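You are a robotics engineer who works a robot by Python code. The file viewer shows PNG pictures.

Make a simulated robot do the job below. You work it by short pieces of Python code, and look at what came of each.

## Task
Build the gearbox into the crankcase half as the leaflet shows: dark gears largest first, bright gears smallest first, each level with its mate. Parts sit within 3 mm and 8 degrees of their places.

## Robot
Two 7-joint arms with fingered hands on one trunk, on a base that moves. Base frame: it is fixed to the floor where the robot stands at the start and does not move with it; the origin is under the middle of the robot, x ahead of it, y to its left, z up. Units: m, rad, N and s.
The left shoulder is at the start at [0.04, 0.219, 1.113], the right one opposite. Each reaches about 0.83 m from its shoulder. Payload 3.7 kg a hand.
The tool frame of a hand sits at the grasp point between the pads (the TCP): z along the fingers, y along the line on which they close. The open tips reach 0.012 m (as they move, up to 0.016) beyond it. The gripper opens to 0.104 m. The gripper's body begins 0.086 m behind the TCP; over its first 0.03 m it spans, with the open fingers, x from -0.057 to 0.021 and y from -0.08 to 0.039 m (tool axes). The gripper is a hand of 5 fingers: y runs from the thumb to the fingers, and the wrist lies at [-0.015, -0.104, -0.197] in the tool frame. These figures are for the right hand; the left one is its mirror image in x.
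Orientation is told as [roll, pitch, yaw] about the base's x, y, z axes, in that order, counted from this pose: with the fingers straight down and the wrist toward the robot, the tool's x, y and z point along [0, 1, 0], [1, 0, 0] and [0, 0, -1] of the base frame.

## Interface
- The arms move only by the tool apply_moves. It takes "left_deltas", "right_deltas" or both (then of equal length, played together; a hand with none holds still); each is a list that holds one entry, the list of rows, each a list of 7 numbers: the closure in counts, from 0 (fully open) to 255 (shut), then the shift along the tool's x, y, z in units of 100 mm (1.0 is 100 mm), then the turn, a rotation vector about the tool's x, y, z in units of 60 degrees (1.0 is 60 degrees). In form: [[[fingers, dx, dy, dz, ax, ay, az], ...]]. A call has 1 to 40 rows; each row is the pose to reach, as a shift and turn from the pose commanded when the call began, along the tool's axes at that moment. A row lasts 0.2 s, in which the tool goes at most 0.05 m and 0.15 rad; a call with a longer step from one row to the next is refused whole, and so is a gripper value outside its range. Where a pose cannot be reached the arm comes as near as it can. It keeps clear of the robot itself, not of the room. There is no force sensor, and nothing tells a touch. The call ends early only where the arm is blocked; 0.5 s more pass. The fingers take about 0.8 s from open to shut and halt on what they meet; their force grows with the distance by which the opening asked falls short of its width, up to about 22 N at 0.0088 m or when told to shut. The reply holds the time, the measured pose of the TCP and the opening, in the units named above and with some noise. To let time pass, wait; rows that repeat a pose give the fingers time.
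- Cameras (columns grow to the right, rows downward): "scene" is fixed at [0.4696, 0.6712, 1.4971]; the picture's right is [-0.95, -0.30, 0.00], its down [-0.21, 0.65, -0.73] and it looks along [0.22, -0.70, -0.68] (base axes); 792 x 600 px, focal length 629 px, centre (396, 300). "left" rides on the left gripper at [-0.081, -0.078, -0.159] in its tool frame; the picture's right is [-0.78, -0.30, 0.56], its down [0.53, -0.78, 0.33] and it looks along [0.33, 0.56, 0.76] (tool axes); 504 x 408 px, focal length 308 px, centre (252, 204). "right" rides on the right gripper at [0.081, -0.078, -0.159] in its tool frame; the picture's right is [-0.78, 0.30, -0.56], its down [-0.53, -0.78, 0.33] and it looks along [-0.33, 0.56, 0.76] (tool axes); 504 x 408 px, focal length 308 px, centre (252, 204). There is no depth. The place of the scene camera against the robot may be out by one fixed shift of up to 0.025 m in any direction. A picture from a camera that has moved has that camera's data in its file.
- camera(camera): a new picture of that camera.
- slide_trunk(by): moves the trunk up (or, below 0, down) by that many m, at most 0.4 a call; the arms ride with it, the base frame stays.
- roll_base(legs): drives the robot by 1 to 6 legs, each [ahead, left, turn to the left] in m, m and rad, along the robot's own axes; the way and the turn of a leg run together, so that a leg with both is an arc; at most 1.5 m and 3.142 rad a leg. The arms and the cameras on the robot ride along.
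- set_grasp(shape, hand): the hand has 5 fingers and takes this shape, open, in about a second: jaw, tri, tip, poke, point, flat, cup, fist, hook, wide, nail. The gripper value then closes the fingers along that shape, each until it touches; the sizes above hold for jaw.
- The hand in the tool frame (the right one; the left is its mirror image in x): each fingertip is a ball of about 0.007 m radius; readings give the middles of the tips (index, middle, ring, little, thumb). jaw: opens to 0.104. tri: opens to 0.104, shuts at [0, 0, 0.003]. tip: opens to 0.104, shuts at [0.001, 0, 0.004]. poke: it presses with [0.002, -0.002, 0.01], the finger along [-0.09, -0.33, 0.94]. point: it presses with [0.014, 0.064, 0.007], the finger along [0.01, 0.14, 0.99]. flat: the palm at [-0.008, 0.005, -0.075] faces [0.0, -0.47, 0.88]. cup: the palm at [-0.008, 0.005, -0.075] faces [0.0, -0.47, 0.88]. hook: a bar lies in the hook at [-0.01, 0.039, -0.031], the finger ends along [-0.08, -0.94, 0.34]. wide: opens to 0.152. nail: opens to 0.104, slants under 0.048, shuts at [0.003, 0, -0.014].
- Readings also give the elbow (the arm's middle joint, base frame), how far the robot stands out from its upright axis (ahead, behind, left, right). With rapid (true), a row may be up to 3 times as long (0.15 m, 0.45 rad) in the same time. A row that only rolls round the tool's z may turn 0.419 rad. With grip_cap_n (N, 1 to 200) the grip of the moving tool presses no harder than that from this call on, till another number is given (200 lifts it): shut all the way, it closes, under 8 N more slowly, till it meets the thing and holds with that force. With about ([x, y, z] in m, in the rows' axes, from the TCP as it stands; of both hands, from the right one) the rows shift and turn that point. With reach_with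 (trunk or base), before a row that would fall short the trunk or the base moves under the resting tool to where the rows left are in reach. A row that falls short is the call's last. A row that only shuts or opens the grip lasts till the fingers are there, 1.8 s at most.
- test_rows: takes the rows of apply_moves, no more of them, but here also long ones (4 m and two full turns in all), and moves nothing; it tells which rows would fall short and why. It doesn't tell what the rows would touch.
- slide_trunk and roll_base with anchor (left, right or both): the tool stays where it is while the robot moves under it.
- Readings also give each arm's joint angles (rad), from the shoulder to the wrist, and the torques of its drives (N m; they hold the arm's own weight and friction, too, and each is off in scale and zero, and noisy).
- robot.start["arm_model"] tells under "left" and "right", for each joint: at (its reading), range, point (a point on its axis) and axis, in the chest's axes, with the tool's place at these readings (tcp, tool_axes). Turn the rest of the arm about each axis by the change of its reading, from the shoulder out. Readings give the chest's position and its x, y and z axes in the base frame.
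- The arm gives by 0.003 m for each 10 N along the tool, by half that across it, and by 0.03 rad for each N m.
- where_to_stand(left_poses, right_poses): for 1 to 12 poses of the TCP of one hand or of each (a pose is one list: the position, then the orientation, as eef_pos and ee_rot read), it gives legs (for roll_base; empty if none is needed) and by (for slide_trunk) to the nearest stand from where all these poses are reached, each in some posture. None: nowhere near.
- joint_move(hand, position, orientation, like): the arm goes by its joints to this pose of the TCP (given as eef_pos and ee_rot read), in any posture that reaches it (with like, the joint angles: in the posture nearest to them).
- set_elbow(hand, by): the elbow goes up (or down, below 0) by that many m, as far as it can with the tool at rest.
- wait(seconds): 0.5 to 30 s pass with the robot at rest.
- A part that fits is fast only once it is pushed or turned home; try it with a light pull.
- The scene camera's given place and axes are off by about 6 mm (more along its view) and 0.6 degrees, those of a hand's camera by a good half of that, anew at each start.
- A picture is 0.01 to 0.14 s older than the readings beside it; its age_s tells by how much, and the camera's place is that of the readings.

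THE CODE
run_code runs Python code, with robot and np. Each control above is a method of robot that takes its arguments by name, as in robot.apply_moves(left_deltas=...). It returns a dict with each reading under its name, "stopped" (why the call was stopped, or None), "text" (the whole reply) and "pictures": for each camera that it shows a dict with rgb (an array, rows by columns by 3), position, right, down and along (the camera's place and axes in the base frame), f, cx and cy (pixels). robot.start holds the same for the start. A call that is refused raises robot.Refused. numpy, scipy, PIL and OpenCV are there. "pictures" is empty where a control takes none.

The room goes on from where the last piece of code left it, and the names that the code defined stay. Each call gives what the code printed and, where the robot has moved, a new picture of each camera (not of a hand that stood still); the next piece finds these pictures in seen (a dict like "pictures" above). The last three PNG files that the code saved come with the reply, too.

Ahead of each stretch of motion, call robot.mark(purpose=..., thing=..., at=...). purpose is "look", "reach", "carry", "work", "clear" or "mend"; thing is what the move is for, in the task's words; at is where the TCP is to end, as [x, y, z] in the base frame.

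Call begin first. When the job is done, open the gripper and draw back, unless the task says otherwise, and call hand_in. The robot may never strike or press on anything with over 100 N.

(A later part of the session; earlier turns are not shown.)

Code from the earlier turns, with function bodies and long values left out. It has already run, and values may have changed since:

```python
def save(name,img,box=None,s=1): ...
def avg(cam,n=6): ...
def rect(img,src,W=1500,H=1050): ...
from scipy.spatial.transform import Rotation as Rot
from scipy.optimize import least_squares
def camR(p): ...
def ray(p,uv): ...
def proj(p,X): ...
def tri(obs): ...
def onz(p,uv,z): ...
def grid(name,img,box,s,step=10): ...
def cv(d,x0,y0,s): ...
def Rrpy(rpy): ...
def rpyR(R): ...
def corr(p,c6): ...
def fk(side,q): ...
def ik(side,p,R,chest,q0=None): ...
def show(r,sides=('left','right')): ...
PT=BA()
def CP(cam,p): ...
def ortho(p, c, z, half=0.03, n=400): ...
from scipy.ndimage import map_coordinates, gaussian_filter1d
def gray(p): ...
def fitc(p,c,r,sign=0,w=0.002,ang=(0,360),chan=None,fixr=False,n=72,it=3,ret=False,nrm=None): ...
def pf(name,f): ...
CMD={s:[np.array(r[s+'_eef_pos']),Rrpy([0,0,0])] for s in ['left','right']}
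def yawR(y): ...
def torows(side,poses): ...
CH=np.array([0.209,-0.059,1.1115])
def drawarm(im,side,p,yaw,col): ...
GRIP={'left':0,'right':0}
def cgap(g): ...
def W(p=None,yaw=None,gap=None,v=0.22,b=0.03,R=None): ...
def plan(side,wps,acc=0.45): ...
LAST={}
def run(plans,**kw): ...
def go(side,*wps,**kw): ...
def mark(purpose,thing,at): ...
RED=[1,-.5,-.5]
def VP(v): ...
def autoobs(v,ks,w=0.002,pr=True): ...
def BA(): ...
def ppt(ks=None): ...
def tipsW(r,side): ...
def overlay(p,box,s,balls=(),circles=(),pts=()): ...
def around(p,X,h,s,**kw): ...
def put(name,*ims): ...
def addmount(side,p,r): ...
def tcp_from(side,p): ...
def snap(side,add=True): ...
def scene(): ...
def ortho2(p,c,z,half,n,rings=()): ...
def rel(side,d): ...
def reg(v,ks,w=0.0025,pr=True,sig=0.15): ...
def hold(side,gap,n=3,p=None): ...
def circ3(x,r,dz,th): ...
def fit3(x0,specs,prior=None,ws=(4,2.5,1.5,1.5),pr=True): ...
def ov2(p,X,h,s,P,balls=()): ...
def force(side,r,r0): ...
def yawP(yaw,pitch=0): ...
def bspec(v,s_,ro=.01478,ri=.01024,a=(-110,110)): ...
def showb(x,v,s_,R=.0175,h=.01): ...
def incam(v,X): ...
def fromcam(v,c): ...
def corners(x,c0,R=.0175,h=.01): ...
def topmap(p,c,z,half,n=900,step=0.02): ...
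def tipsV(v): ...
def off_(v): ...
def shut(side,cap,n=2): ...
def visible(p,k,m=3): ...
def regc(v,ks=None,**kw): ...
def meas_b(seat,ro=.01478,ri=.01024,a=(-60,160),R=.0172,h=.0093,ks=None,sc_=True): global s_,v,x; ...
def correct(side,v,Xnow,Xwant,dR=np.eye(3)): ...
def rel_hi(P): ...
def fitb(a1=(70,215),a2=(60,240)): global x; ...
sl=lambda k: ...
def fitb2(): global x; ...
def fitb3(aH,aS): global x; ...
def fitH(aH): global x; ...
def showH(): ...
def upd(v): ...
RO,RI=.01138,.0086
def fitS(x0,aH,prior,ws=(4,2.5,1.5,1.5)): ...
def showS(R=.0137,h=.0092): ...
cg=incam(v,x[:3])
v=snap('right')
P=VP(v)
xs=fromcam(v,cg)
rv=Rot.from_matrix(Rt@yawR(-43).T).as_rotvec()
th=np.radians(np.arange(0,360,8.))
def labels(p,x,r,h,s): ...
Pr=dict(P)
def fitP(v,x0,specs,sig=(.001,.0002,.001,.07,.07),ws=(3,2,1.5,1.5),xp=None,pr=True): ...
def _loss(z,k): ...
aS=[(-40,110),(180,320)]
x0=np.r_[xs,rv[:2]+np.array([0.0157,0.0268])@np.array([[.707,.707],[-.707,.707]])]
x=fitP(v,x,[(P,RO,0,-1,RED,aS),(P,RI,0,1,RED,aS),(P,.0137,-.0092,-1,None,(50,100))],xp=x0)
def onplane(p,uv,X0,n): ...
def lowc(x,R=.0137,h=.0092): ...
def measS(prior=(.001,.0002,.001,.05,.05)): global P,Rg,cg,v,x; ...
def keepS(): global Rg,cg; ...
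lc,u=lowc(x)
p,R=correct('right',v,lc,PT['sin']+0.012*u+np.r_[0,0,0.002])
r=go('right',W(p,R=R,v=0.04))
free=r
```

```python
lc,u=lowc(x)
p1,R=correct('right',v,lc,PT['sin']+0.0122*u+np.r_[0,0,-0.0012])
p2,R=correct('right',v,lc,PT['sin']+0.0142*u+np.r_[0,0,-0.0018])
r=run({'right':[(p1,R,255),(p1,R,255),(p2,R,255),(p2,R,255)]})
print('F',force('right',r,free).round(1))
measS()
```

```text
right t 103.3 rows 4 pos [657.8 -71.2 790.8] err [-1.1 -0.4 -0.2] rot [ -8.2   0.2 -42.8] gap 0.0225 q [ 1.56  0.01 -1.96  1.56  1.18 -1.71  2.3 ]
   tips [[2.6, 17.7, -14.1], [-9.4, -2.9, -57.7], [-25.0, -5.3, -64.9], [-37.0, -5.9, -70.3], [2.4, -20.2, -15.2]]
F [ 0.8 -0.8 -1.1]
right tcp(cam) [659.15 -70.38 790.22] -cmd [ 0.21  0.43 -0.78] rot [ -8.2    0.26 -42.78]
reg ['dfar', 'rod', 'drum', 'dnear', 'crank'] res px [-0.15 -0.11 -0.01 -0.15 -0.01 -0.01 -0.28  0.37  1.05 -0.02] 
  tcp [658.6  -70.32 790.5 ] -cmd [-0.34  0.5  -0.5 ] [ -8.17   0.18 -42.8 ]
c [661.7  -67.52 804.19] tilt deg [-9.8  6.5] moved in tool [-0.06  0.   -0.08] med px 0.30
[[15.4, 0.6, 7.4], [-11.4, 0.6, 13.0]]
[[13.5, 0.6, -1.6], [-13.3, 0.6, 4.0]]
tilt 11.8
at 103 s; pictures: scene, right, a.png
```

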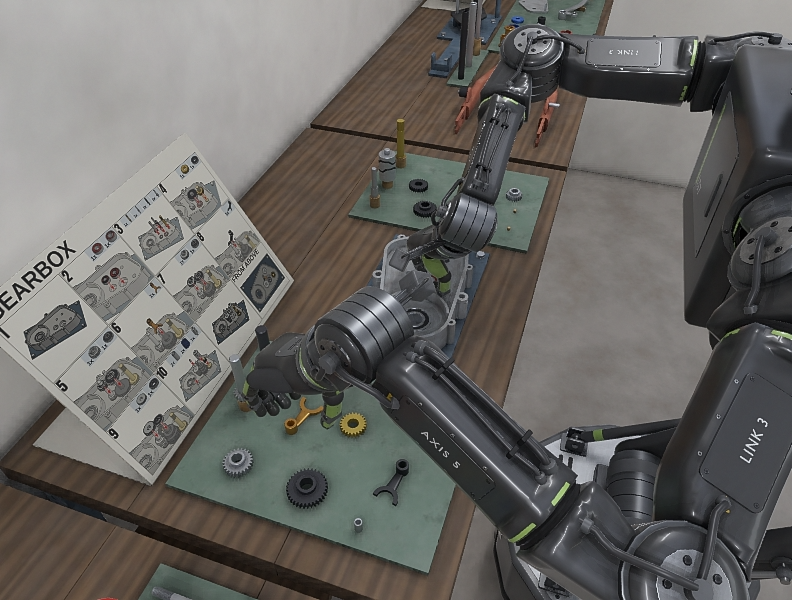

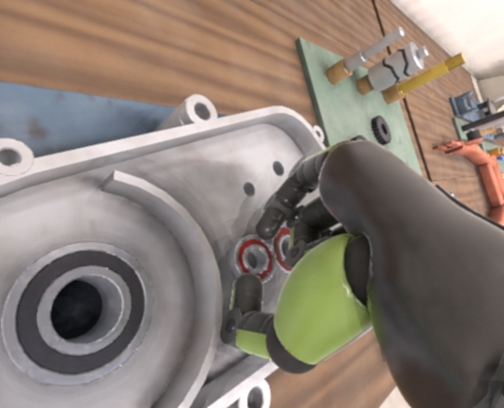

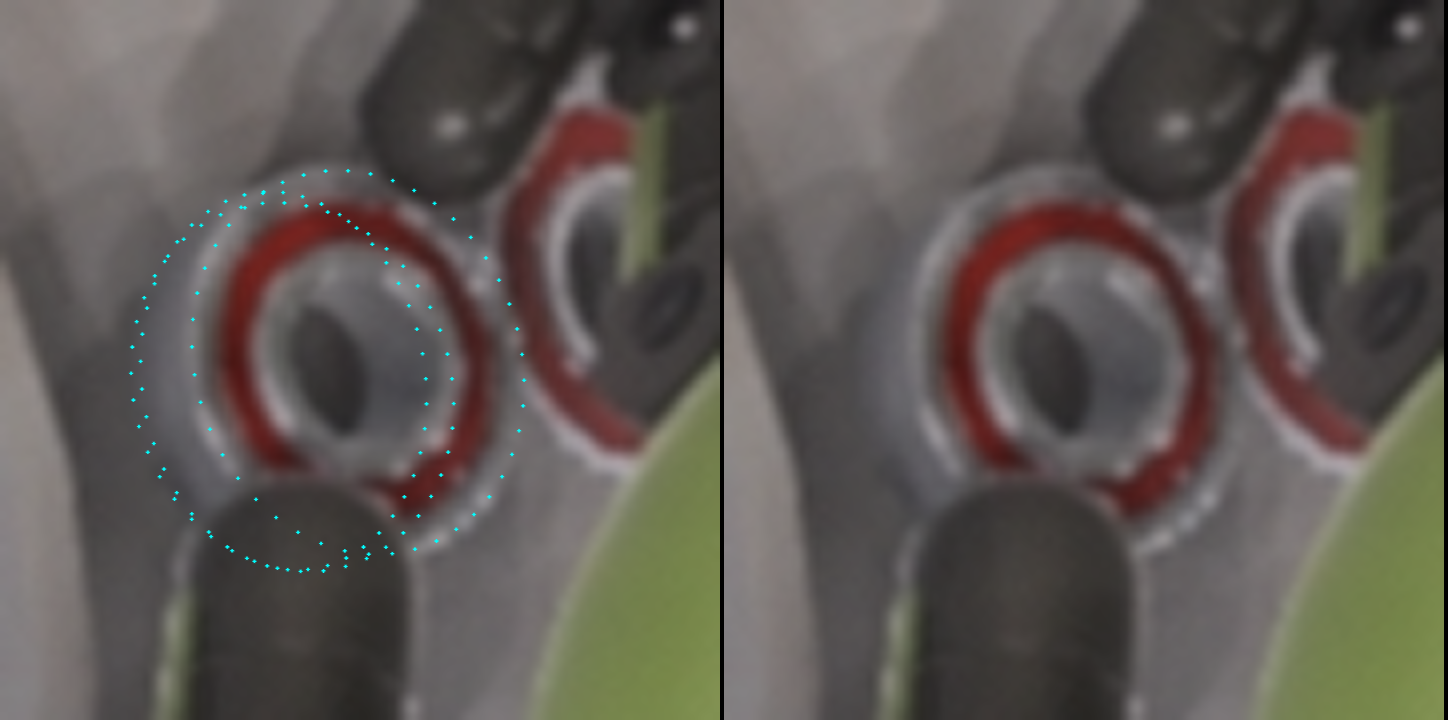

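```python
lc,u=lowc(x);keepS()
rvx=np.r_[x[3],x[4],0]*(10.8/11.8)
rows=[]
for k,s in enumerate([.25,.55,.8,1,1]):
    dR=Rot.from_rotvec(-rvx*s).as_matrix()
    w_=np.array([-u[1],u[0],0])
    p,R=correct('right',v,lc,lc+min(1,2*s)*(0.0005*u-0.0004*w_)+np.r_[0,0,-0.0004*s],dR)
    rows.append((p,R,255))
mark('work','small bearing',rows[-1][0])
r=run({'right':rows})
print('F',force('right',r,free).round(1))
measS()
```

```text
right t 104.4 rows 5 pos [660.4 -69.4 788.2] err [0.5 0.7 0.5] rot [  2.6   1.8 -42.6] gap 0.0227 q [ 1.55  0.11 -1.96  1.72  1.04 -1.62  2.46]
   tips [[2.6, 17.7, -14.1], [-9.4, -2.9, -57.7], [-25.0, -5.3, -64.9], [-37.0, -5.9, -70.3], [2.4, -20.2, -15.2]]
F [-0.1 -3.   1. ]
right tcp(cam) [660.95 -69.28 787.74] -cmd [1.05 0.81 0.02] rot [  2.59   1.88 -42.54]
reg ['dfar', 'rod', 'drum', 'dnear', 'crank'] res px [-0.1  -0.17 -0.02 -0.09  0.09  0.1  -0.18  0.05  0.22  0.1 ] 
  tcp [660.18 -69.2  787.86] -cmd [0.28 0.89 0.14] [  2.59   1.76 -42.54]
c [661.6  -68.83 801.95] tilt deg [-0.1 -0.1] moved in tool [-0.3  0.   0.1] med px 0.30
[[13.9, -0.8, 7.9], [-13.5, -0.8, 8.0]]
[[13.8, -0.8, -1.3], [-13.6, -0.8, -1.2]]
tilt 0.2
at 104 s; pictures: scene, right, a.png
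```

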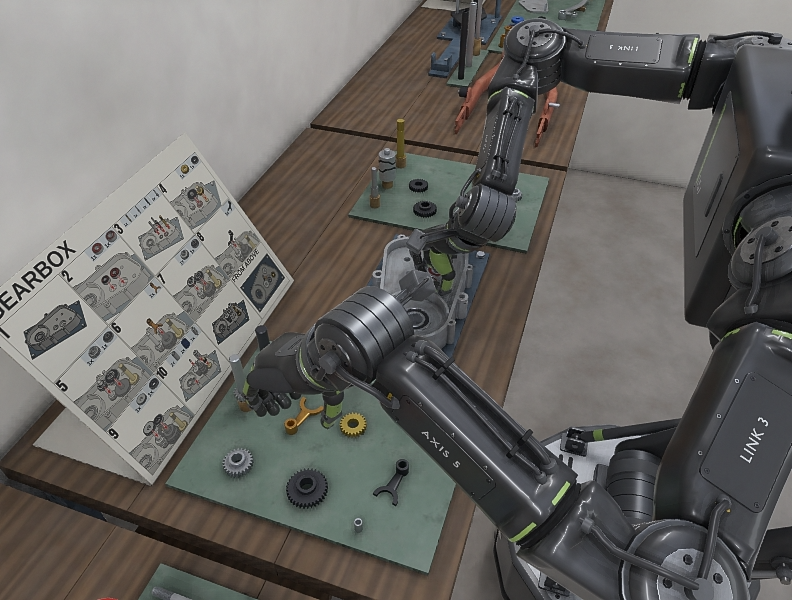

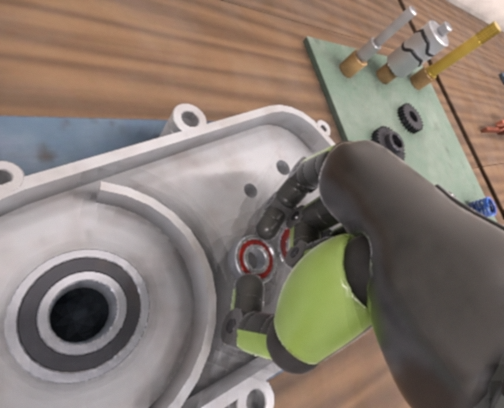

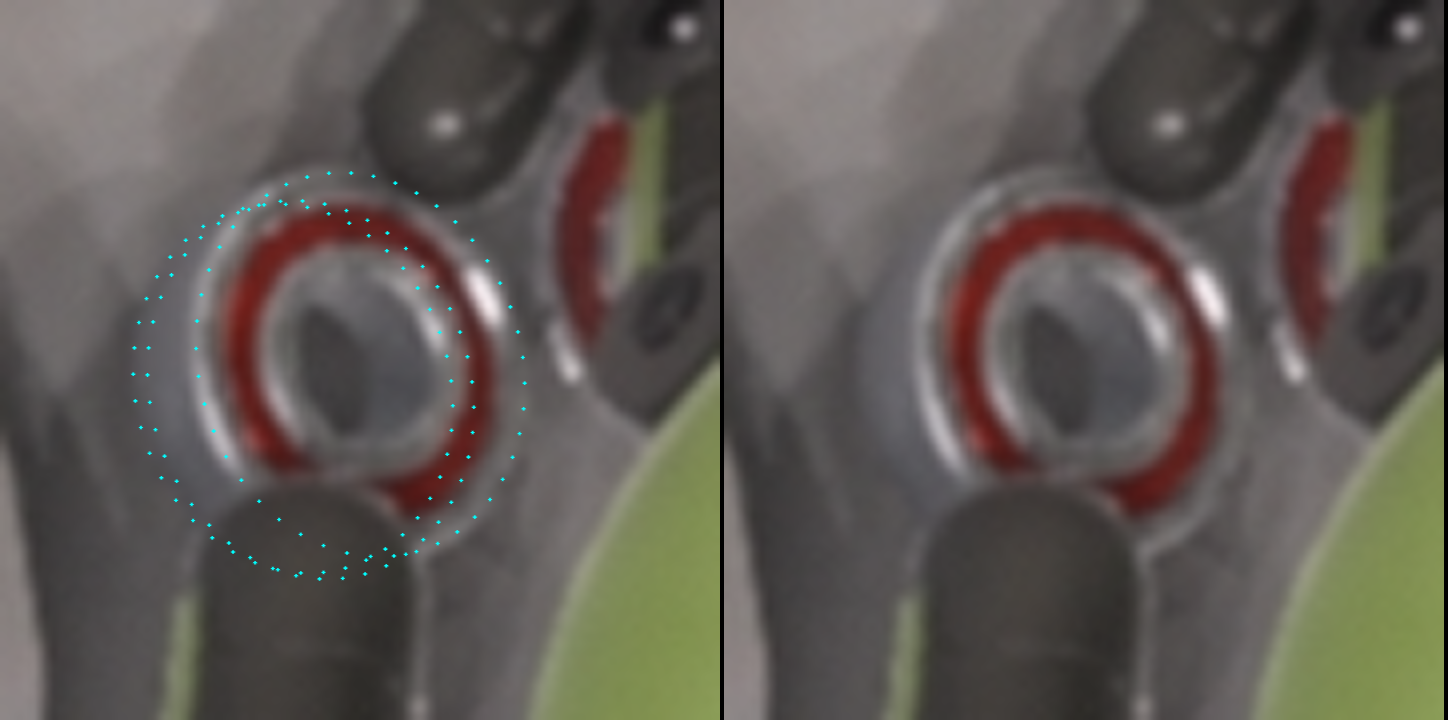

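```python
keepS();print(tipsV(v)[[0,4]])
p=rel('right',[-0.0002,-0.0004,-0.0035]);R=CMD['right'][1]
r=run({'right':[((CMD['right'][0]+p)/2,R,255),(p,R,255),(p,R,255)]})
print('F',force('right',r,free).round(1))
measS();print(tipsV(v)[[0,4]])
```

```text
[[ 0.67486227 -0.08001542  0.80151145]
 [ 0.64680658 -0.05460973  0.80376744]]
right t 105.1 rows 3 pos [659.4 -70.1 785.8] err [-0.3  0.4  1.6] rot [  2.6   1.8 -42.6] gap 0.0226 q [ 1.55  0.12 -1.96  1.72  1.04 -1.62  2.46]
   tips [[2.6, 17.7, -14.1], [-9.4, -2.9, -57.7], [-25.0, -5.3, -64.9], [-37.0, -5.9, -70.3], [2.4, -20.2, -15.2]]
F [-1.5 -2.4  3.8]
right tcp(cam) [659.31 -69.63 786.54] -cmd [-0.39  0.86  2.33] rot [  2.56   1.74 -42.58]
reg ['dfar', 'rod', 'drum', 'dnear', 'crank'] res px [-0.09 -0.12 -0.1  -0.15  0.01  0.11 -0.13  0.1   0.32  0.03] 
  tcp [659.76 -69.73 785.56] -cmd [0.06 0.76 1.34] [  2.62   1.69 -42.48]
c [660.78 -69.88 799.98] tilt deg [ 6.8 -7.8] moved in tool [-0.64  0.07 -0.36] med px 0.23
[[14.0, 0.1, 3.5], [-13.0, 0.1, 8.4]]
[[12.3, 0.1, -5.6], [-14.6, 0.1, -0.6]]
tilt 10.4
[[ 0.67443397 -0.08052472  0.79923777]
 [ 0.64634847 -0.05514765  0.80144423]]
at 105 s; pictures: scene, a.png
```

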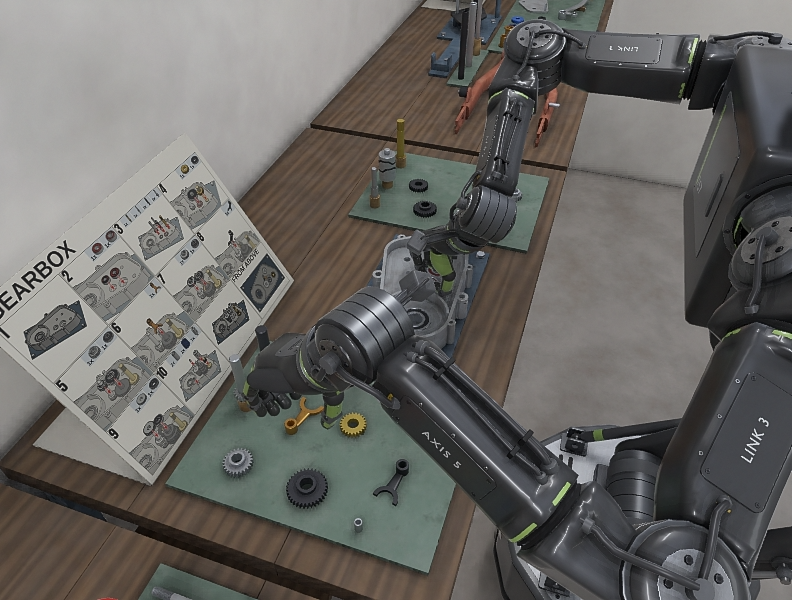

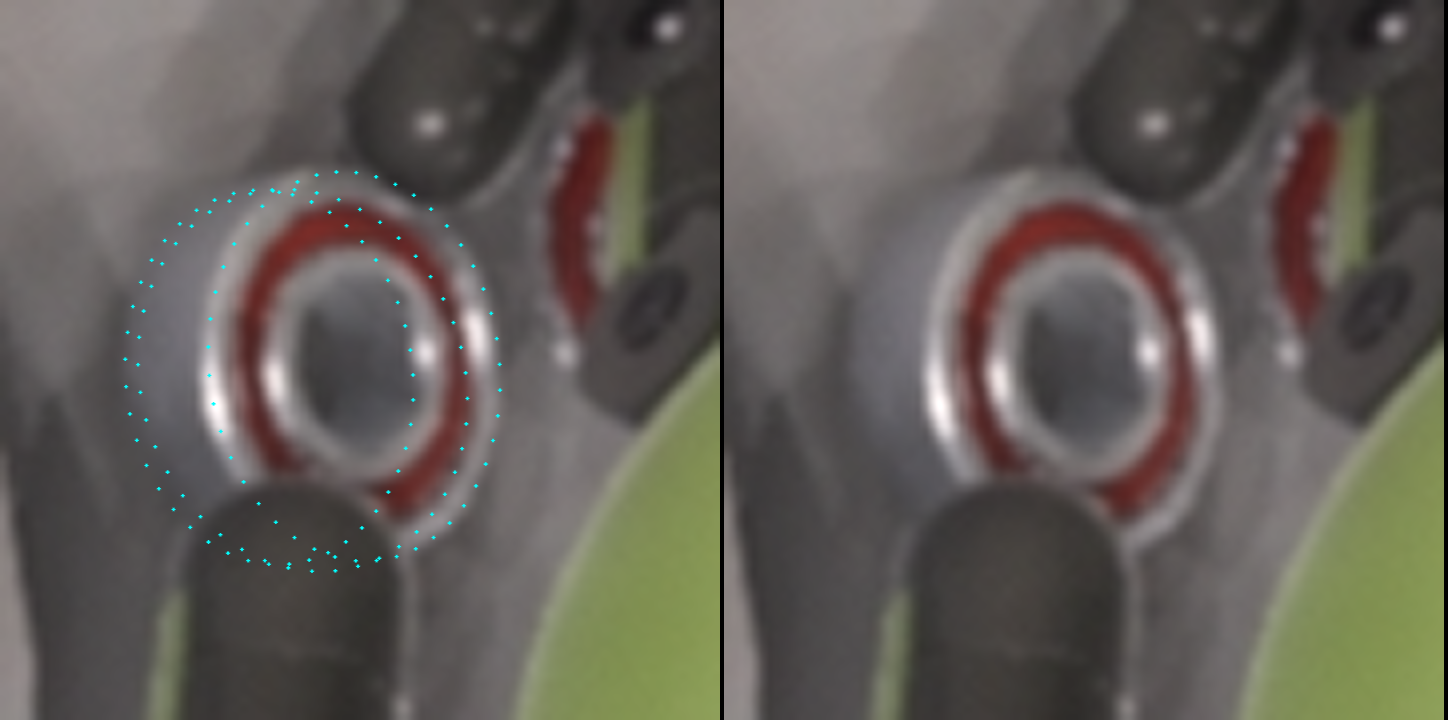

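```python
lc,u=lowc(x);keepS()
rvx=np.r_[x[3],x[4],0]
rows=[]
for s,uu,zz in [(.25,13.2,-4.4),(.45,14.0,-3.3),(.45,14.2,-3.3),(.7,14.2,-3.3),(.9,14.2,-3.4),(1,14.1,-3.5),(1,14.1,-3.5)]:
    dR=Rot.from_rotvec(-rvx*s).as_matrix()
    p,R=correct('right',v,lc,PT['sin']+uu/1000*u+np.r_[0,0,zz/1000+0.0009],dR)   # +0.9: the arm is sprung 1.3 mm against the rim now
    rows.append((p,R,255))
mark('mend','small bearing',rows[-1][0])
r=run({'right':rows})
print('F',force('right',r,free).round(1))
measS(prior=(.001,.0002,.001,.1,.1));print(tipsV(v)[[0,4]])
```

```text
right t 106.7 rows 7 pos [658.4 -72.7 784.1] err [ 0.6 -0.6 -1.1] rot [ -7.6   2.8 -43.5] gap 0.0221 q [ 1.56  0.04 -1.96  1.57  1.2  -1.67  2.3 ]
   tips [[2.6, 17.7, -14.1], [-9.4, -2.9, -57.7], [-25.0, -5.3, -64.9], [-37.0, -5.9, -70.3], [2.4, -20.2, -15.2]]
F [ 1.  -0.3 -0.5]
right tcp(cam) [658.47 -71.65 786.08] -cmd [0.68 0.43 0.85] rot [ -7.52   2.83 -43.44]
reg ['dfar', 'rod', 'drum', 'dnear', 'crank'] res px [-0.23 -0.19  0.05 -0.04  0.07  0.06 -0.48  0.1   0.64  0.06] 
  tcp [657.61 -71.7  784.58] -cmd [-0.18  0.38 -0.65] [ -7.46   2.71 -43.45]
c [660.71 -69.89 798.02] tilt deg [-0.  -0.8] moved in tool [ 0.41 -0.05  0.62] med px 0.23
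[[14.1, 0.4, 3.8], [-13.3, 0.4, 4.2]]
[[14.0, 0.4, -5.4], [-13.4, 0.4, -5.0]]
tilt 0.8
[[ 0.67394943 -0.08109819  0.79737184]
 [ 0.64646617 -0.05513937  0.80028218]]
at 107 s; pictures: scene, right, a.png
```

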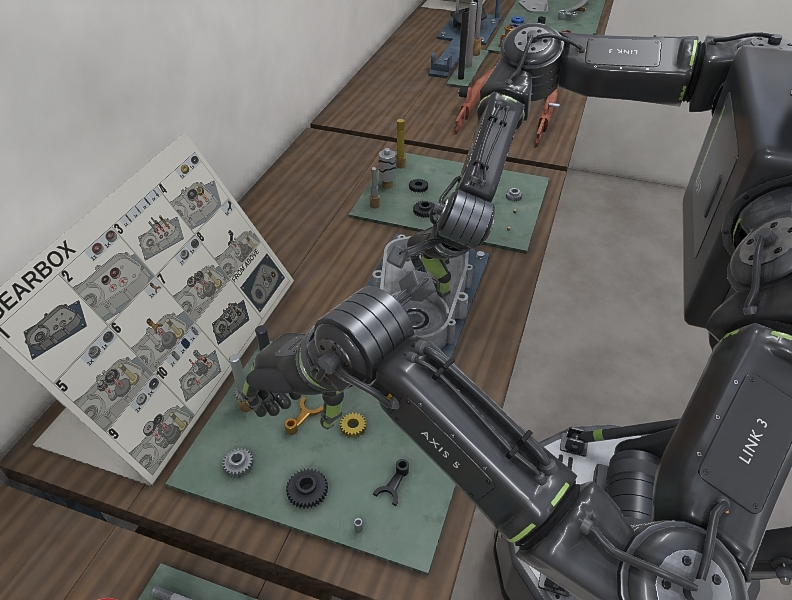

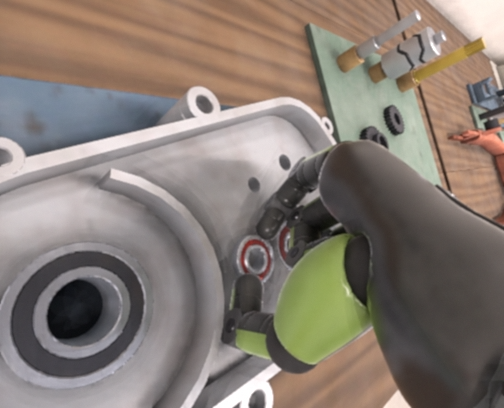

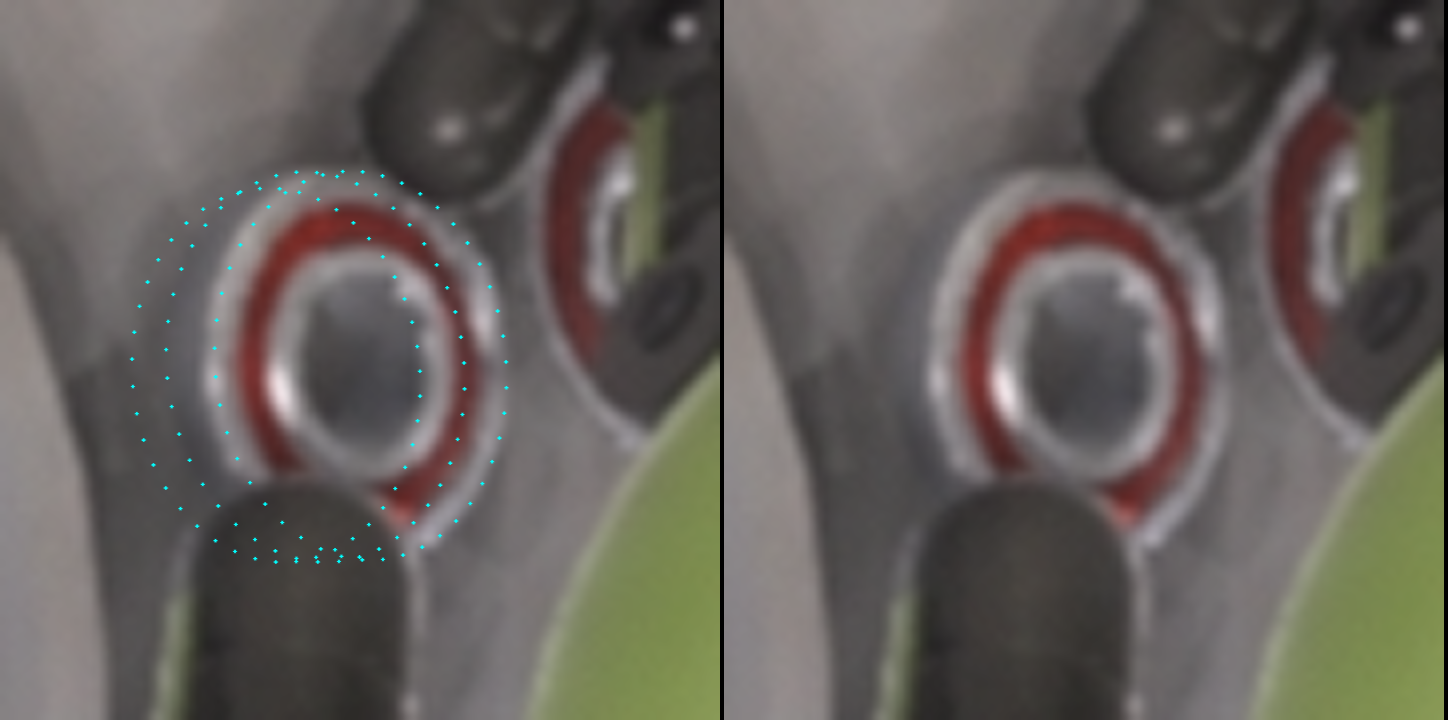

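```python
p,R=CMD['right']
mark('clear','small bearing',p+np.r_[0,0,0.03])
c=cgap(0.032)
rows=[(p,R,c)]*3+[(p+np.r_[0.0005,-0.0005,0.006],R,c),(p+np.r_[0.002,-0.002,0.02],R,c),(p+np.r_[0.004,-0.005,0.035],R,c)]
r=run({'right':rows})
v=snap('right');reg(v,['dfar','rod','drum','dnear','crank']);P=VP(v)
x=fit3(np.r_[PT['sin']-np.r_[0,0,.0005],0,0],[(P,RO,0,-1,RED,(0,360)),(P,RI,0,1,RED,(0,360))],prior=[.0003,.0003,.005,.3,.3])
put('a.png',ov2(P,x[:3],45,8,np.vstack([circ3(np.r_[PT['sin'],0,0],.014,0,th)])),around(P,x[:3],45,8))
```

```text
right t 109.0 rows 6 pos [662.3 -76.9 818.8] err [ 0.5  0.2 -1.4] rot [ -7.5   2.8 -43.5] gap 0.0325 q [ 1.62  0.07 -1.91  1.61  1.23 -1.72  2.27]
   tips [[1.7, 23.3, -13.6], [-9.3, -4.3, -47.5], [-25.9, -6.9, -57.5], [-37.6, -7.2, -64.3], [1.8, -24.4, -14.5]]
right tcp(cam) [660.42 -76.14 818.3 ] -cmd [-1.37  0.94 -1.93] rot [ -7.52   2.73 -43.43]
reg ['dfar', 'rod', 'drum', 'dnear', 'crank'] res px [-0.07 -0.18 -0.1  -0.08 -0.08  0.02 -0.12  0.53  0.67 -0.07] 
  tcp [660.45 -76.57 818.89] -cmd [-1.34  0.51 -1.35] [ -7.52   2.7  -43.45]
c [661.04 -69.57 792.83] tilt deg [ 0.5 -0.1] med px 0.15
at 109 s; pictures: scene, right, a.png
```

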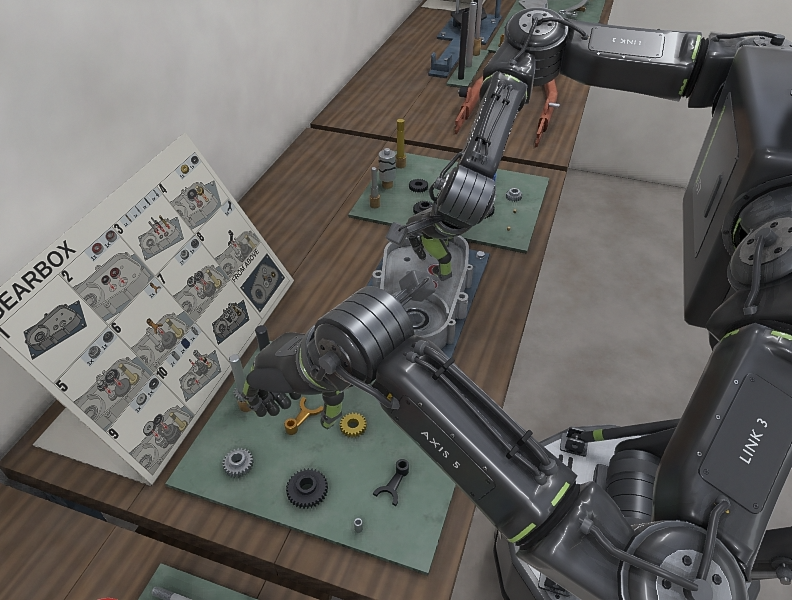

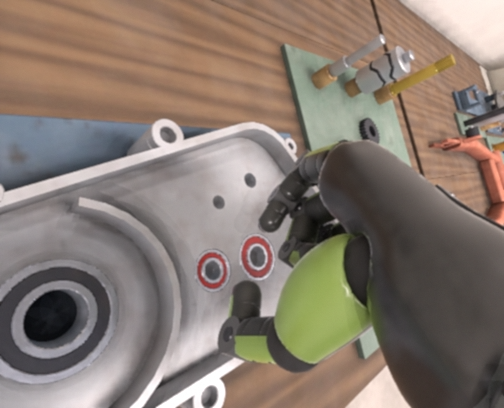

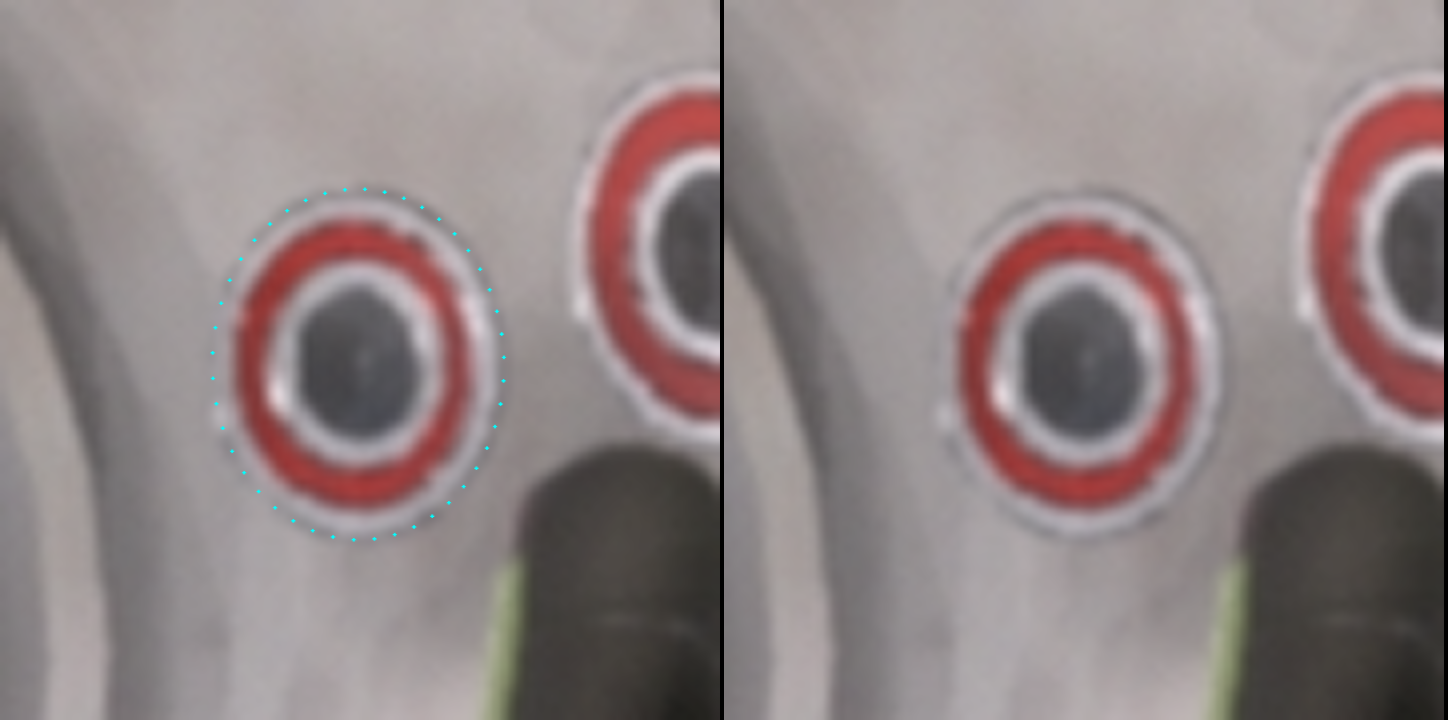

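```python
vS=v
s_=scene();S=VP(s_)
b1=onz(S,[293,281],0.769);b2=onz(S,[152,484],0.769);print(b1,b2)
e=(b2-b1)/np.linalg.norm(b2-b1)
t1=onplane(S,[185,134],b1,e);print('top corner',t1,np.degrees(np.arctan2(t1[0]-b1[0],t1[2]-b1[2])))
put('a.png',overlay(P,(300,20,470,120),6,pts=[PT[k] for k in ['kicktop','rodtop','drumtop']]))
put('b.png',overlay(S,(215,310,290,420),8,pts=[PT[k] for k in ['outtop','intop']]),overlay(S,(355,105,430,215),8,pts=[PT[k] for k in ['kicktop','rodtop','drumtop']]))
vl=snap('left');save('c.png',vl['p']['rgb'],None,2)
```

```text
[ 0.89972049 -0.03253579  0.769     ] [0.9077391  0.38517116 0.769     ]
top corner [ 1.04847316 -0.03539136  1.02672867] 29.992155543530558
left tcp(cam) [699.4  312.55 919.65] -cmd [-0.6   2.55 -0.35] rot [ -0.13   0.1  -20.14]
at 109 s; pictures: a.png, b.png, c.png
```

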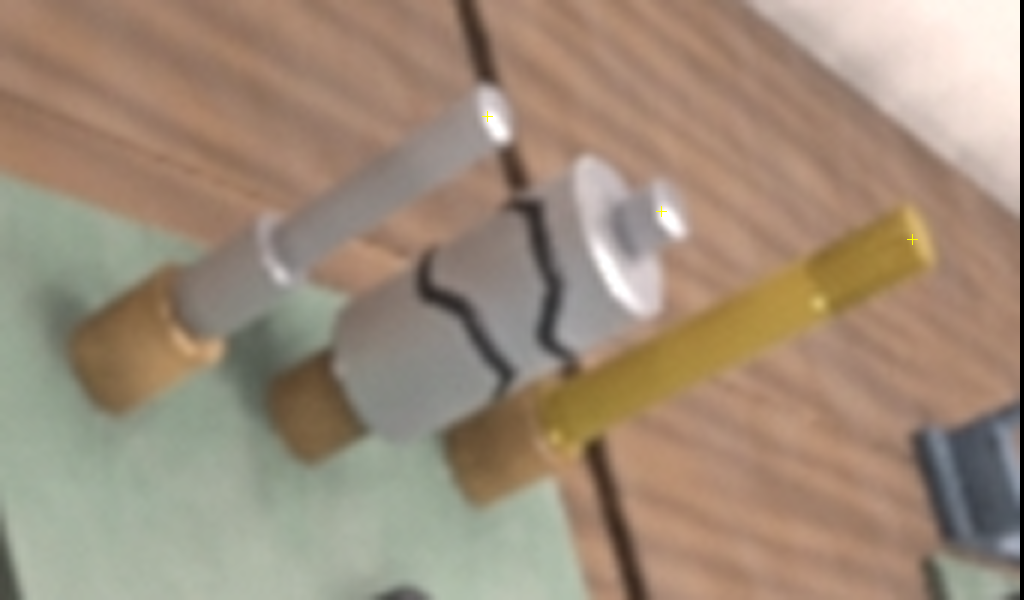

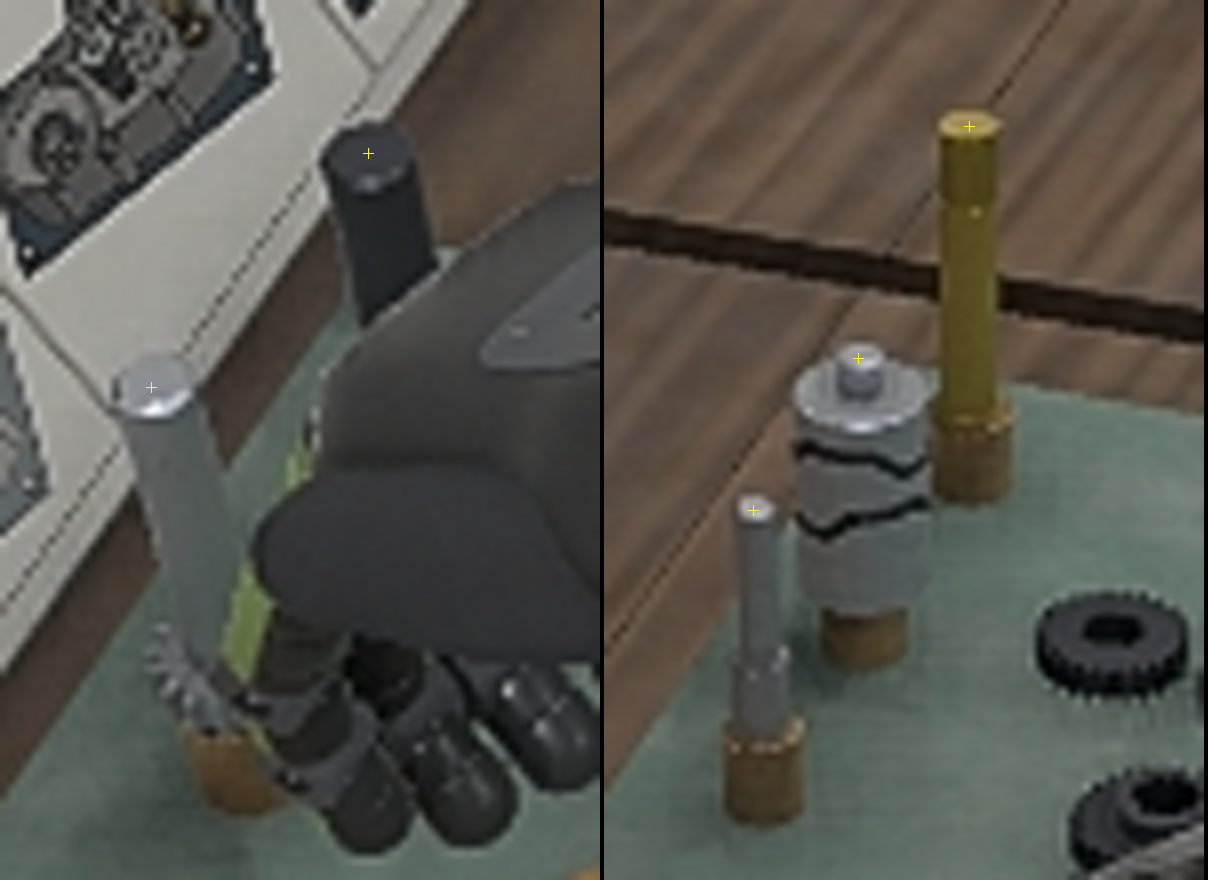

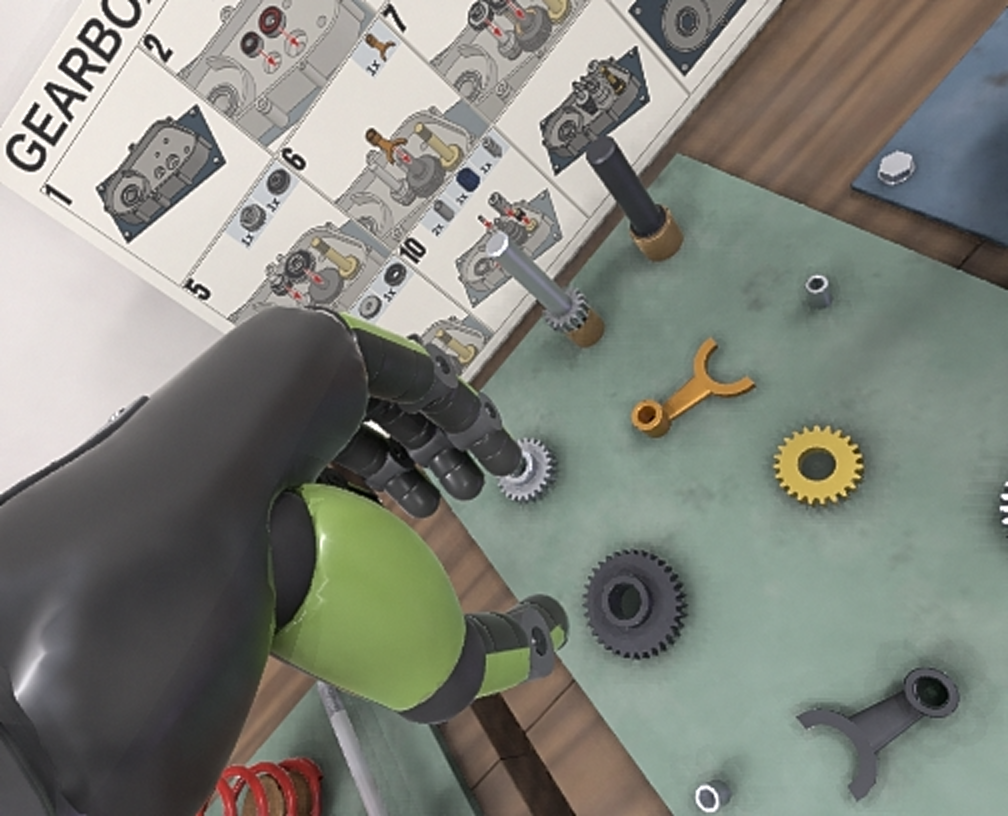

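```python
q0=np.array(LAST['r']['right_joint angles'])
for yaw in (10,0,-15,-30):
    for p in ([.8334,-.4452,.86],[.659,-.152,.875],[.837,-.286,.84],[.705,-.084,.85]):
        q,e,m=ik('right',np.array(p),yawR(yaw),CH,q0);print(yaw,p,q.round(2),round(e,2),round(m,2))
q0=np.array(LAST['r']['left_joint angles'])
for yaw in (0,-15,-30,-45):
    for p in ([.846,.166,.845],[.66,-.11,.85],[.66,-.11,.80],[.66,-.154,.80]):
        q,e,m=ik('left',np.array(p),yawR(yaw),CH,q0);print('L',yaw,p,q.round(2),round(e,2),round(m,2))
```

```text
10 [0.8334, -0.4452, 0.86] [ 1.15  0.9  -1.02  1.18  1.24 -1.02  0.02] 0.0 0.99
10 [0.659, -0.152, 0.875] [ 1.44  0.72 -1.57  2.14  0.82 -1.36  1.32] 0.0 0.37
10 [0.837, -0.286, 0.84] [ 1.18  0.71 -1.18  1.37  0.97 -1.06  0.49] 0.0 0.95
10 [0.705, -0.084, 0.85] [ 1.39  0.47 -1.57  1.86  0.77 -1.34  1.31] 0.0 0.65
0 [0.8334, -0.4452, 0.86] [ 1.17  0.92 -1.08  1.25  1.11 -1.03  0.31] 0.0 0.98
0 [0.659, -0.152, 0.875] [ 1.53  0.66 -1.68  2.14  0.83 -1.45  1.56] 0.0 0.37
0 [0.837, -0.286, 0.84] [ 1.21  0.69 -1.24  1.4   0.86 -1.12  0.75] 0.0 0.89
0 [0.705, -0.084, 0.85] [ 1.46  0.41 -1.66  1.84  0.79 -1.42  1.53] 0.0 0.59
-15 [0.8334, -0.4452, 0.86] [ 1.22  0.91 -1.18  1.31  0.94 -1.1   0.7 ] 0.0 0.9
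-15 [0.659, -0.152, 0.875] [ 1.66  0.55 -1.82  2.1   0.92 -1.54  1.89] 0.0 0.41
-15 [0.837, -0.286, 0.84] [ 1.28  0.65 -1.35  1.41  0.78 -1.24  1.09] 0.0 0.77
-15 [0.705, -0.084, 0.85] [ 1.56  0.31 -1.78  1.79  0.89 -1.51  1.83] 0.0 0.49
-30 [0.8334, -0.4452, 0.86] [ 1.29  0.87 -1.29  1.31  0.84 -1.22  1.03] 0.0 0.79
-30 [0.659, -0.152, 0.875] [ 1.77  0.43 -1.93  2.03  1.07 -1.6   2.17] 0.0 0.41
-30 [0.837, -0.286, 0.84] [ 1.36  0.59 -1.47  1.37  0.77 -1.36  1.38] 0.0 0.64
-30 [0.705, -0.084, 0.85] [ 1.64  0.2  -1.87  1.7   1.03 -1.58  2.08] 0.0 0.42
L 0 [0.846, 0.166, 0.845] [ 1.23  0.66 -1.24  1.36  0.88 -1.12  0.73] 0.0 0.89
L 0 [0.66, -0.11, 0.85] [ 1.55  0.16 -1.76  1.82  0.86 -1.48  1.75] 0.0 0.52
L 0 [0.66, -0.11, 0.8] [ 1.35  0.17 -1.71  1.77  0.67 -1.51  1.7 ] 0.0 0.5
L 0 [0.66, -0.154, 0.8] [ 1.34  0.03 -1.7   1.64  0.68 -1.52  1.69] 0.0 0.43
L -15 [0.846, 0.166, 0.845] [ 1.19  0.68 -1.16  1.31  1.04 -1.04  0.34] 0.0 0.97
L -15 [0.66, -0.11, 0.85] [ 1.45  0.26 -1.66  1.87  0.78 -1.38  1.44] 0.0 0.63
L -15 [0.66, -0.11, 0.8] [ 1.25  0.26 -1.6   1.82  0.61 -1.39  1.37] 0.0 0.62
L -15 [0.66, -0.154, 0.8] [ 1.26  0.12 -1.61  1.7   0.62 -1.4   1.39] 0.0 0.52
L -30 [0.846, 0.166, 0.845] [ 1.17  0.66 -1.08  1.21  1.25 -1.03 -0.08] 0.0 0.98
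L -30 [0.66, -0.11, 0.85] [ 1.35  0.34 -1.54  1.87  0.8  -1.26  1.09] 0.0 0.64
L -30 [0.66, -0.11, 0.8] [ 1.16  0.33 -1.49  1.82  0.64 -1.25  1.02] 0.0 0.69
L -30 [0.66, -0.154, 0.8] [ 1.19  0.19 -1.52  1.72  0.64 -1.26  1.06] 0.0 0.59
L -45 [0.846, 0.166, 0.845] [ 1.18  0.61 -1.02  1.05  1.43 -1.1  -0.51] 0.0 0.9
L -45 [0.66, -0.11, 0.85] [ 1.27  0.38 -1.44  1.84  0.9  -1.15  0.72] 0.0 0.67
L -45 [0.66, -0.11, 0.8] [ 1.11  0.37 -1.4   1.79  0.77 -1.13  0.65] 0.0 0.72
L -45 [0.66, -0.154, 0.8] [ 1.14  0.24 -1.44  1.69  0.76 -1.13  0.7 ] 0.0 0.64
at 109 s; pictures: none, as the robot has not moved
```

```python
kt=PT['kicktop']
pre=np.r_[kt[0]-0.002,kt[1]+0.002,0.905]
mark('reach','yellow kick shaft',np.r_[pre[:2],0.860])
r=go('right',W((0.675,-0.10,0.865),v=0.2,b=0.04),W((0.79,-0.38,0.925),yaw=-5,gap=0.05,v=0.25,b=0.05),W(pre,yaw=0,v=0.2))
r=robot.set_grasp(shape='jaw',hand='right');LAST['r']=r;GRIP['right']=0;show(r,('right',))
v=snap('right');s_=scene();P=VP(v);S=VP(s_)
put('a.png',around(P,kt-np.r_[0,0,.03],110,4,circles=[(kt,.0065),(np.r_[kt[:2],.7714],.01)]))
```

```text
right t 112.9 rows 13 pos [ 828.7 -446.3  903.4] err [-2.7 -0.6 -1.6] rot [-0.1 -0.1  0.1] gap 0.0491 q [ 1.73  0.97 -1.87  1.3   1.45 -0.82  0.42]
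   tips [[1.1, 31.7, -13.0], [-9.0, -2.9, -47.2], [-25.3, -6.5, -55.4], [-37.2, -7.9, -62.1], [-0.2, -33.2, -14.4]]
t 113.8 stopped None
right [ 0.8289 -0.4462  0.9036] [-0.06 -0.11  0.17] gap 0.1006 jaw q [ 1.73  0.97 -1.87  1.3   1.45 -0.82  0.41]
   tips [[6.6, 59.0, 3.3], [-11.4, 51.6, 4.8], [-26.7, 50.0, 2.3], [-44.7, 48.8, -15.7], [1.8, -57.5, 2.0]]
right tcp(cam) [ 829.87 -445.29  904.85] -cmd [-1.51  0.45 -0.15] rot [-0.05 -0.15  0.2 ]
at 114 s; pictures: scene, right, a.png
```

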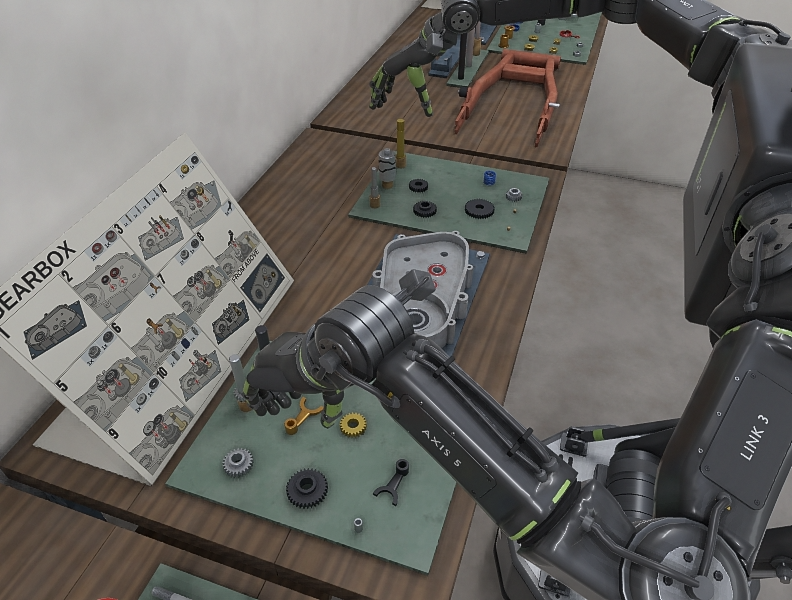

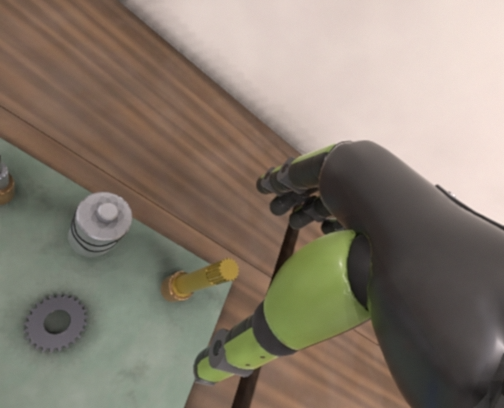

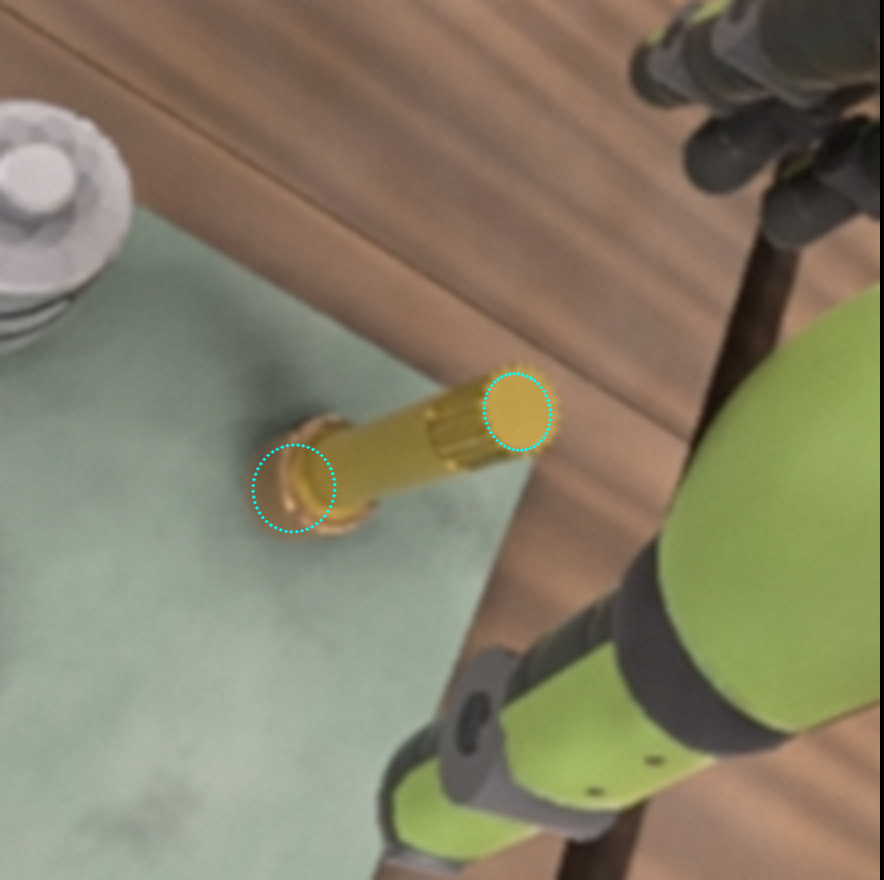

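```python
YEL=[0.5,0.5,-1]
v['dp']=np.zeros(6);upd(v)
f=fitc(P,kt,.0075,-1,0.002,chan=YEL,ang=[(-170,30)],ret=True);pf('top',f)
f3=fitc(P,kt,.0065,0,0.002,ang=[(60,180)],ret=True);pf('top near',f3)
print(f[0]-v['t2'])
put('a.png',around(P,kt,25,14,circles=[(f[0],f[1])]),around(P,np.r_[kt[:2],.785],25,14,circles=[(np.r_[f[0][:2],.7714],.0115),(np.r_[f[0][:2],.790],.0115)]))
```

```text
top [ 833.9  -448.19  877.71] d=14.89 e=0.10
top near [ 833.12 -446.15  877.71] d=11.22 e=0.16
[ 0.00403262 -0.00290195 -0.02713279]
at 114 s; pictures: a.png
```

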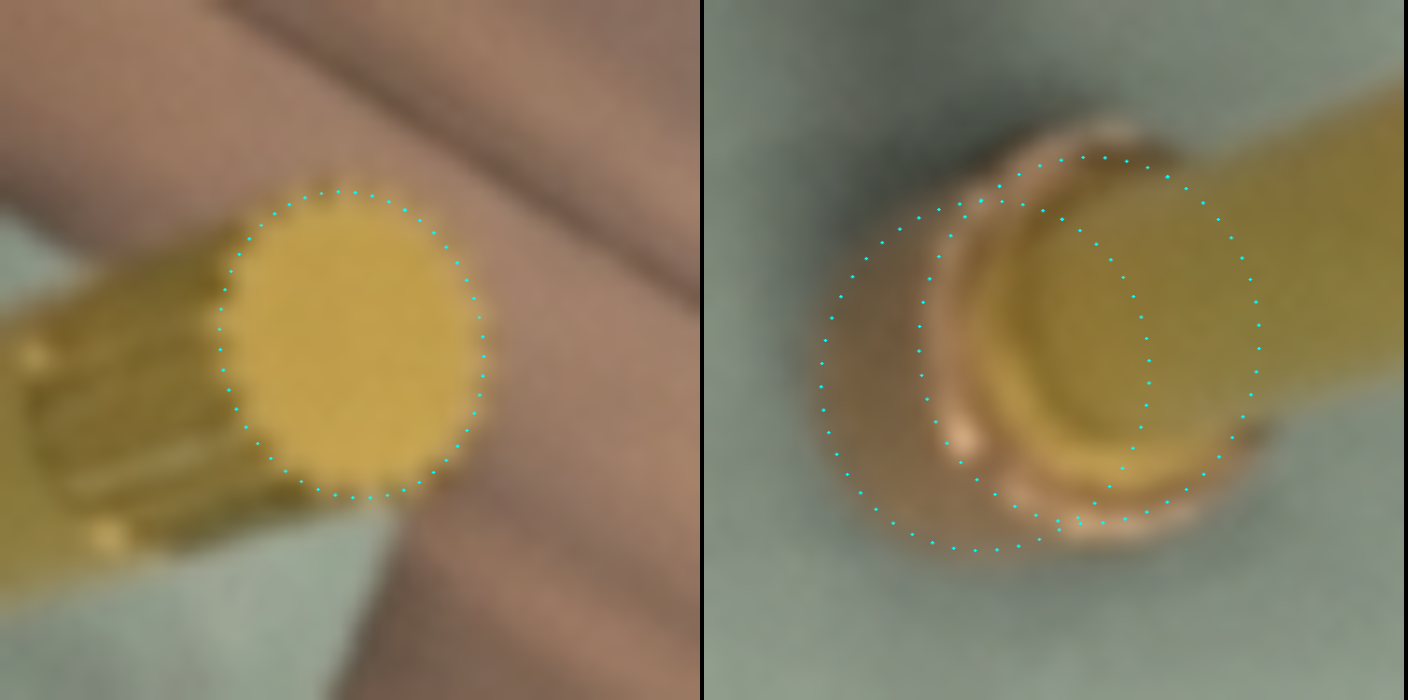

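```python
ktop=f[0].copy();v['obs']['kicktop']=proj(P,ktop);vK=v
p=rel('right',ktop-v['t2']-np.r_[0.0011,-0.0025,0.018])
r=go('right',W(np.r_[p[:2],0.895],gap=0.05,v=0.08,b=0.005),W(p,gap=0.028,v=0.08))
v=snap('right');P=VP(v);upd(v) if 'dp' in v else (v.update(dp=np.zeros(6)),upd(v))
f=fitc(P,ktop,.0075,-1,0.003,chan=YEL,ang=[(-170,30)],ret=True,fixr=True);pf('top',f);print('in tool',(v['R2'].T@(f[0]-v['t2'])*1000).round(1))
put('a.png',around(P,v['t2'],70,6,circles=[(f[0],f[1])],pts=tipsV(v)))
```

```text
right t 115.1 rows 4 pos [ 833.4 -445.7  857.4] err [-0.9  0.4 -2.5] rot [-0.1 -0.1  0.2] gap 0.0312 q [ 1.67  0.94 -1.93  1.26  1.45 -0.71  0.43]
   tips [[5.9, 22.2, 4.3], [-11.7, 22.2, 4.1], [-27.8, 22.9, -0.2], [-42.1, 25.6, -11.2], [0.8, -25.1, 3.4]]
right tcp(cam) [ 834.71 -444.42  859.11] -cmd [ 0.4   1.71 -0.76] rot [-0.08 -0.18  0.18]
top [ 833.7  -446.97  877.71] d=15.00 e=0.18
in tool [ -2.6  -1.  -18.6]
at 115 s; pictures: scene, right, a.png
```

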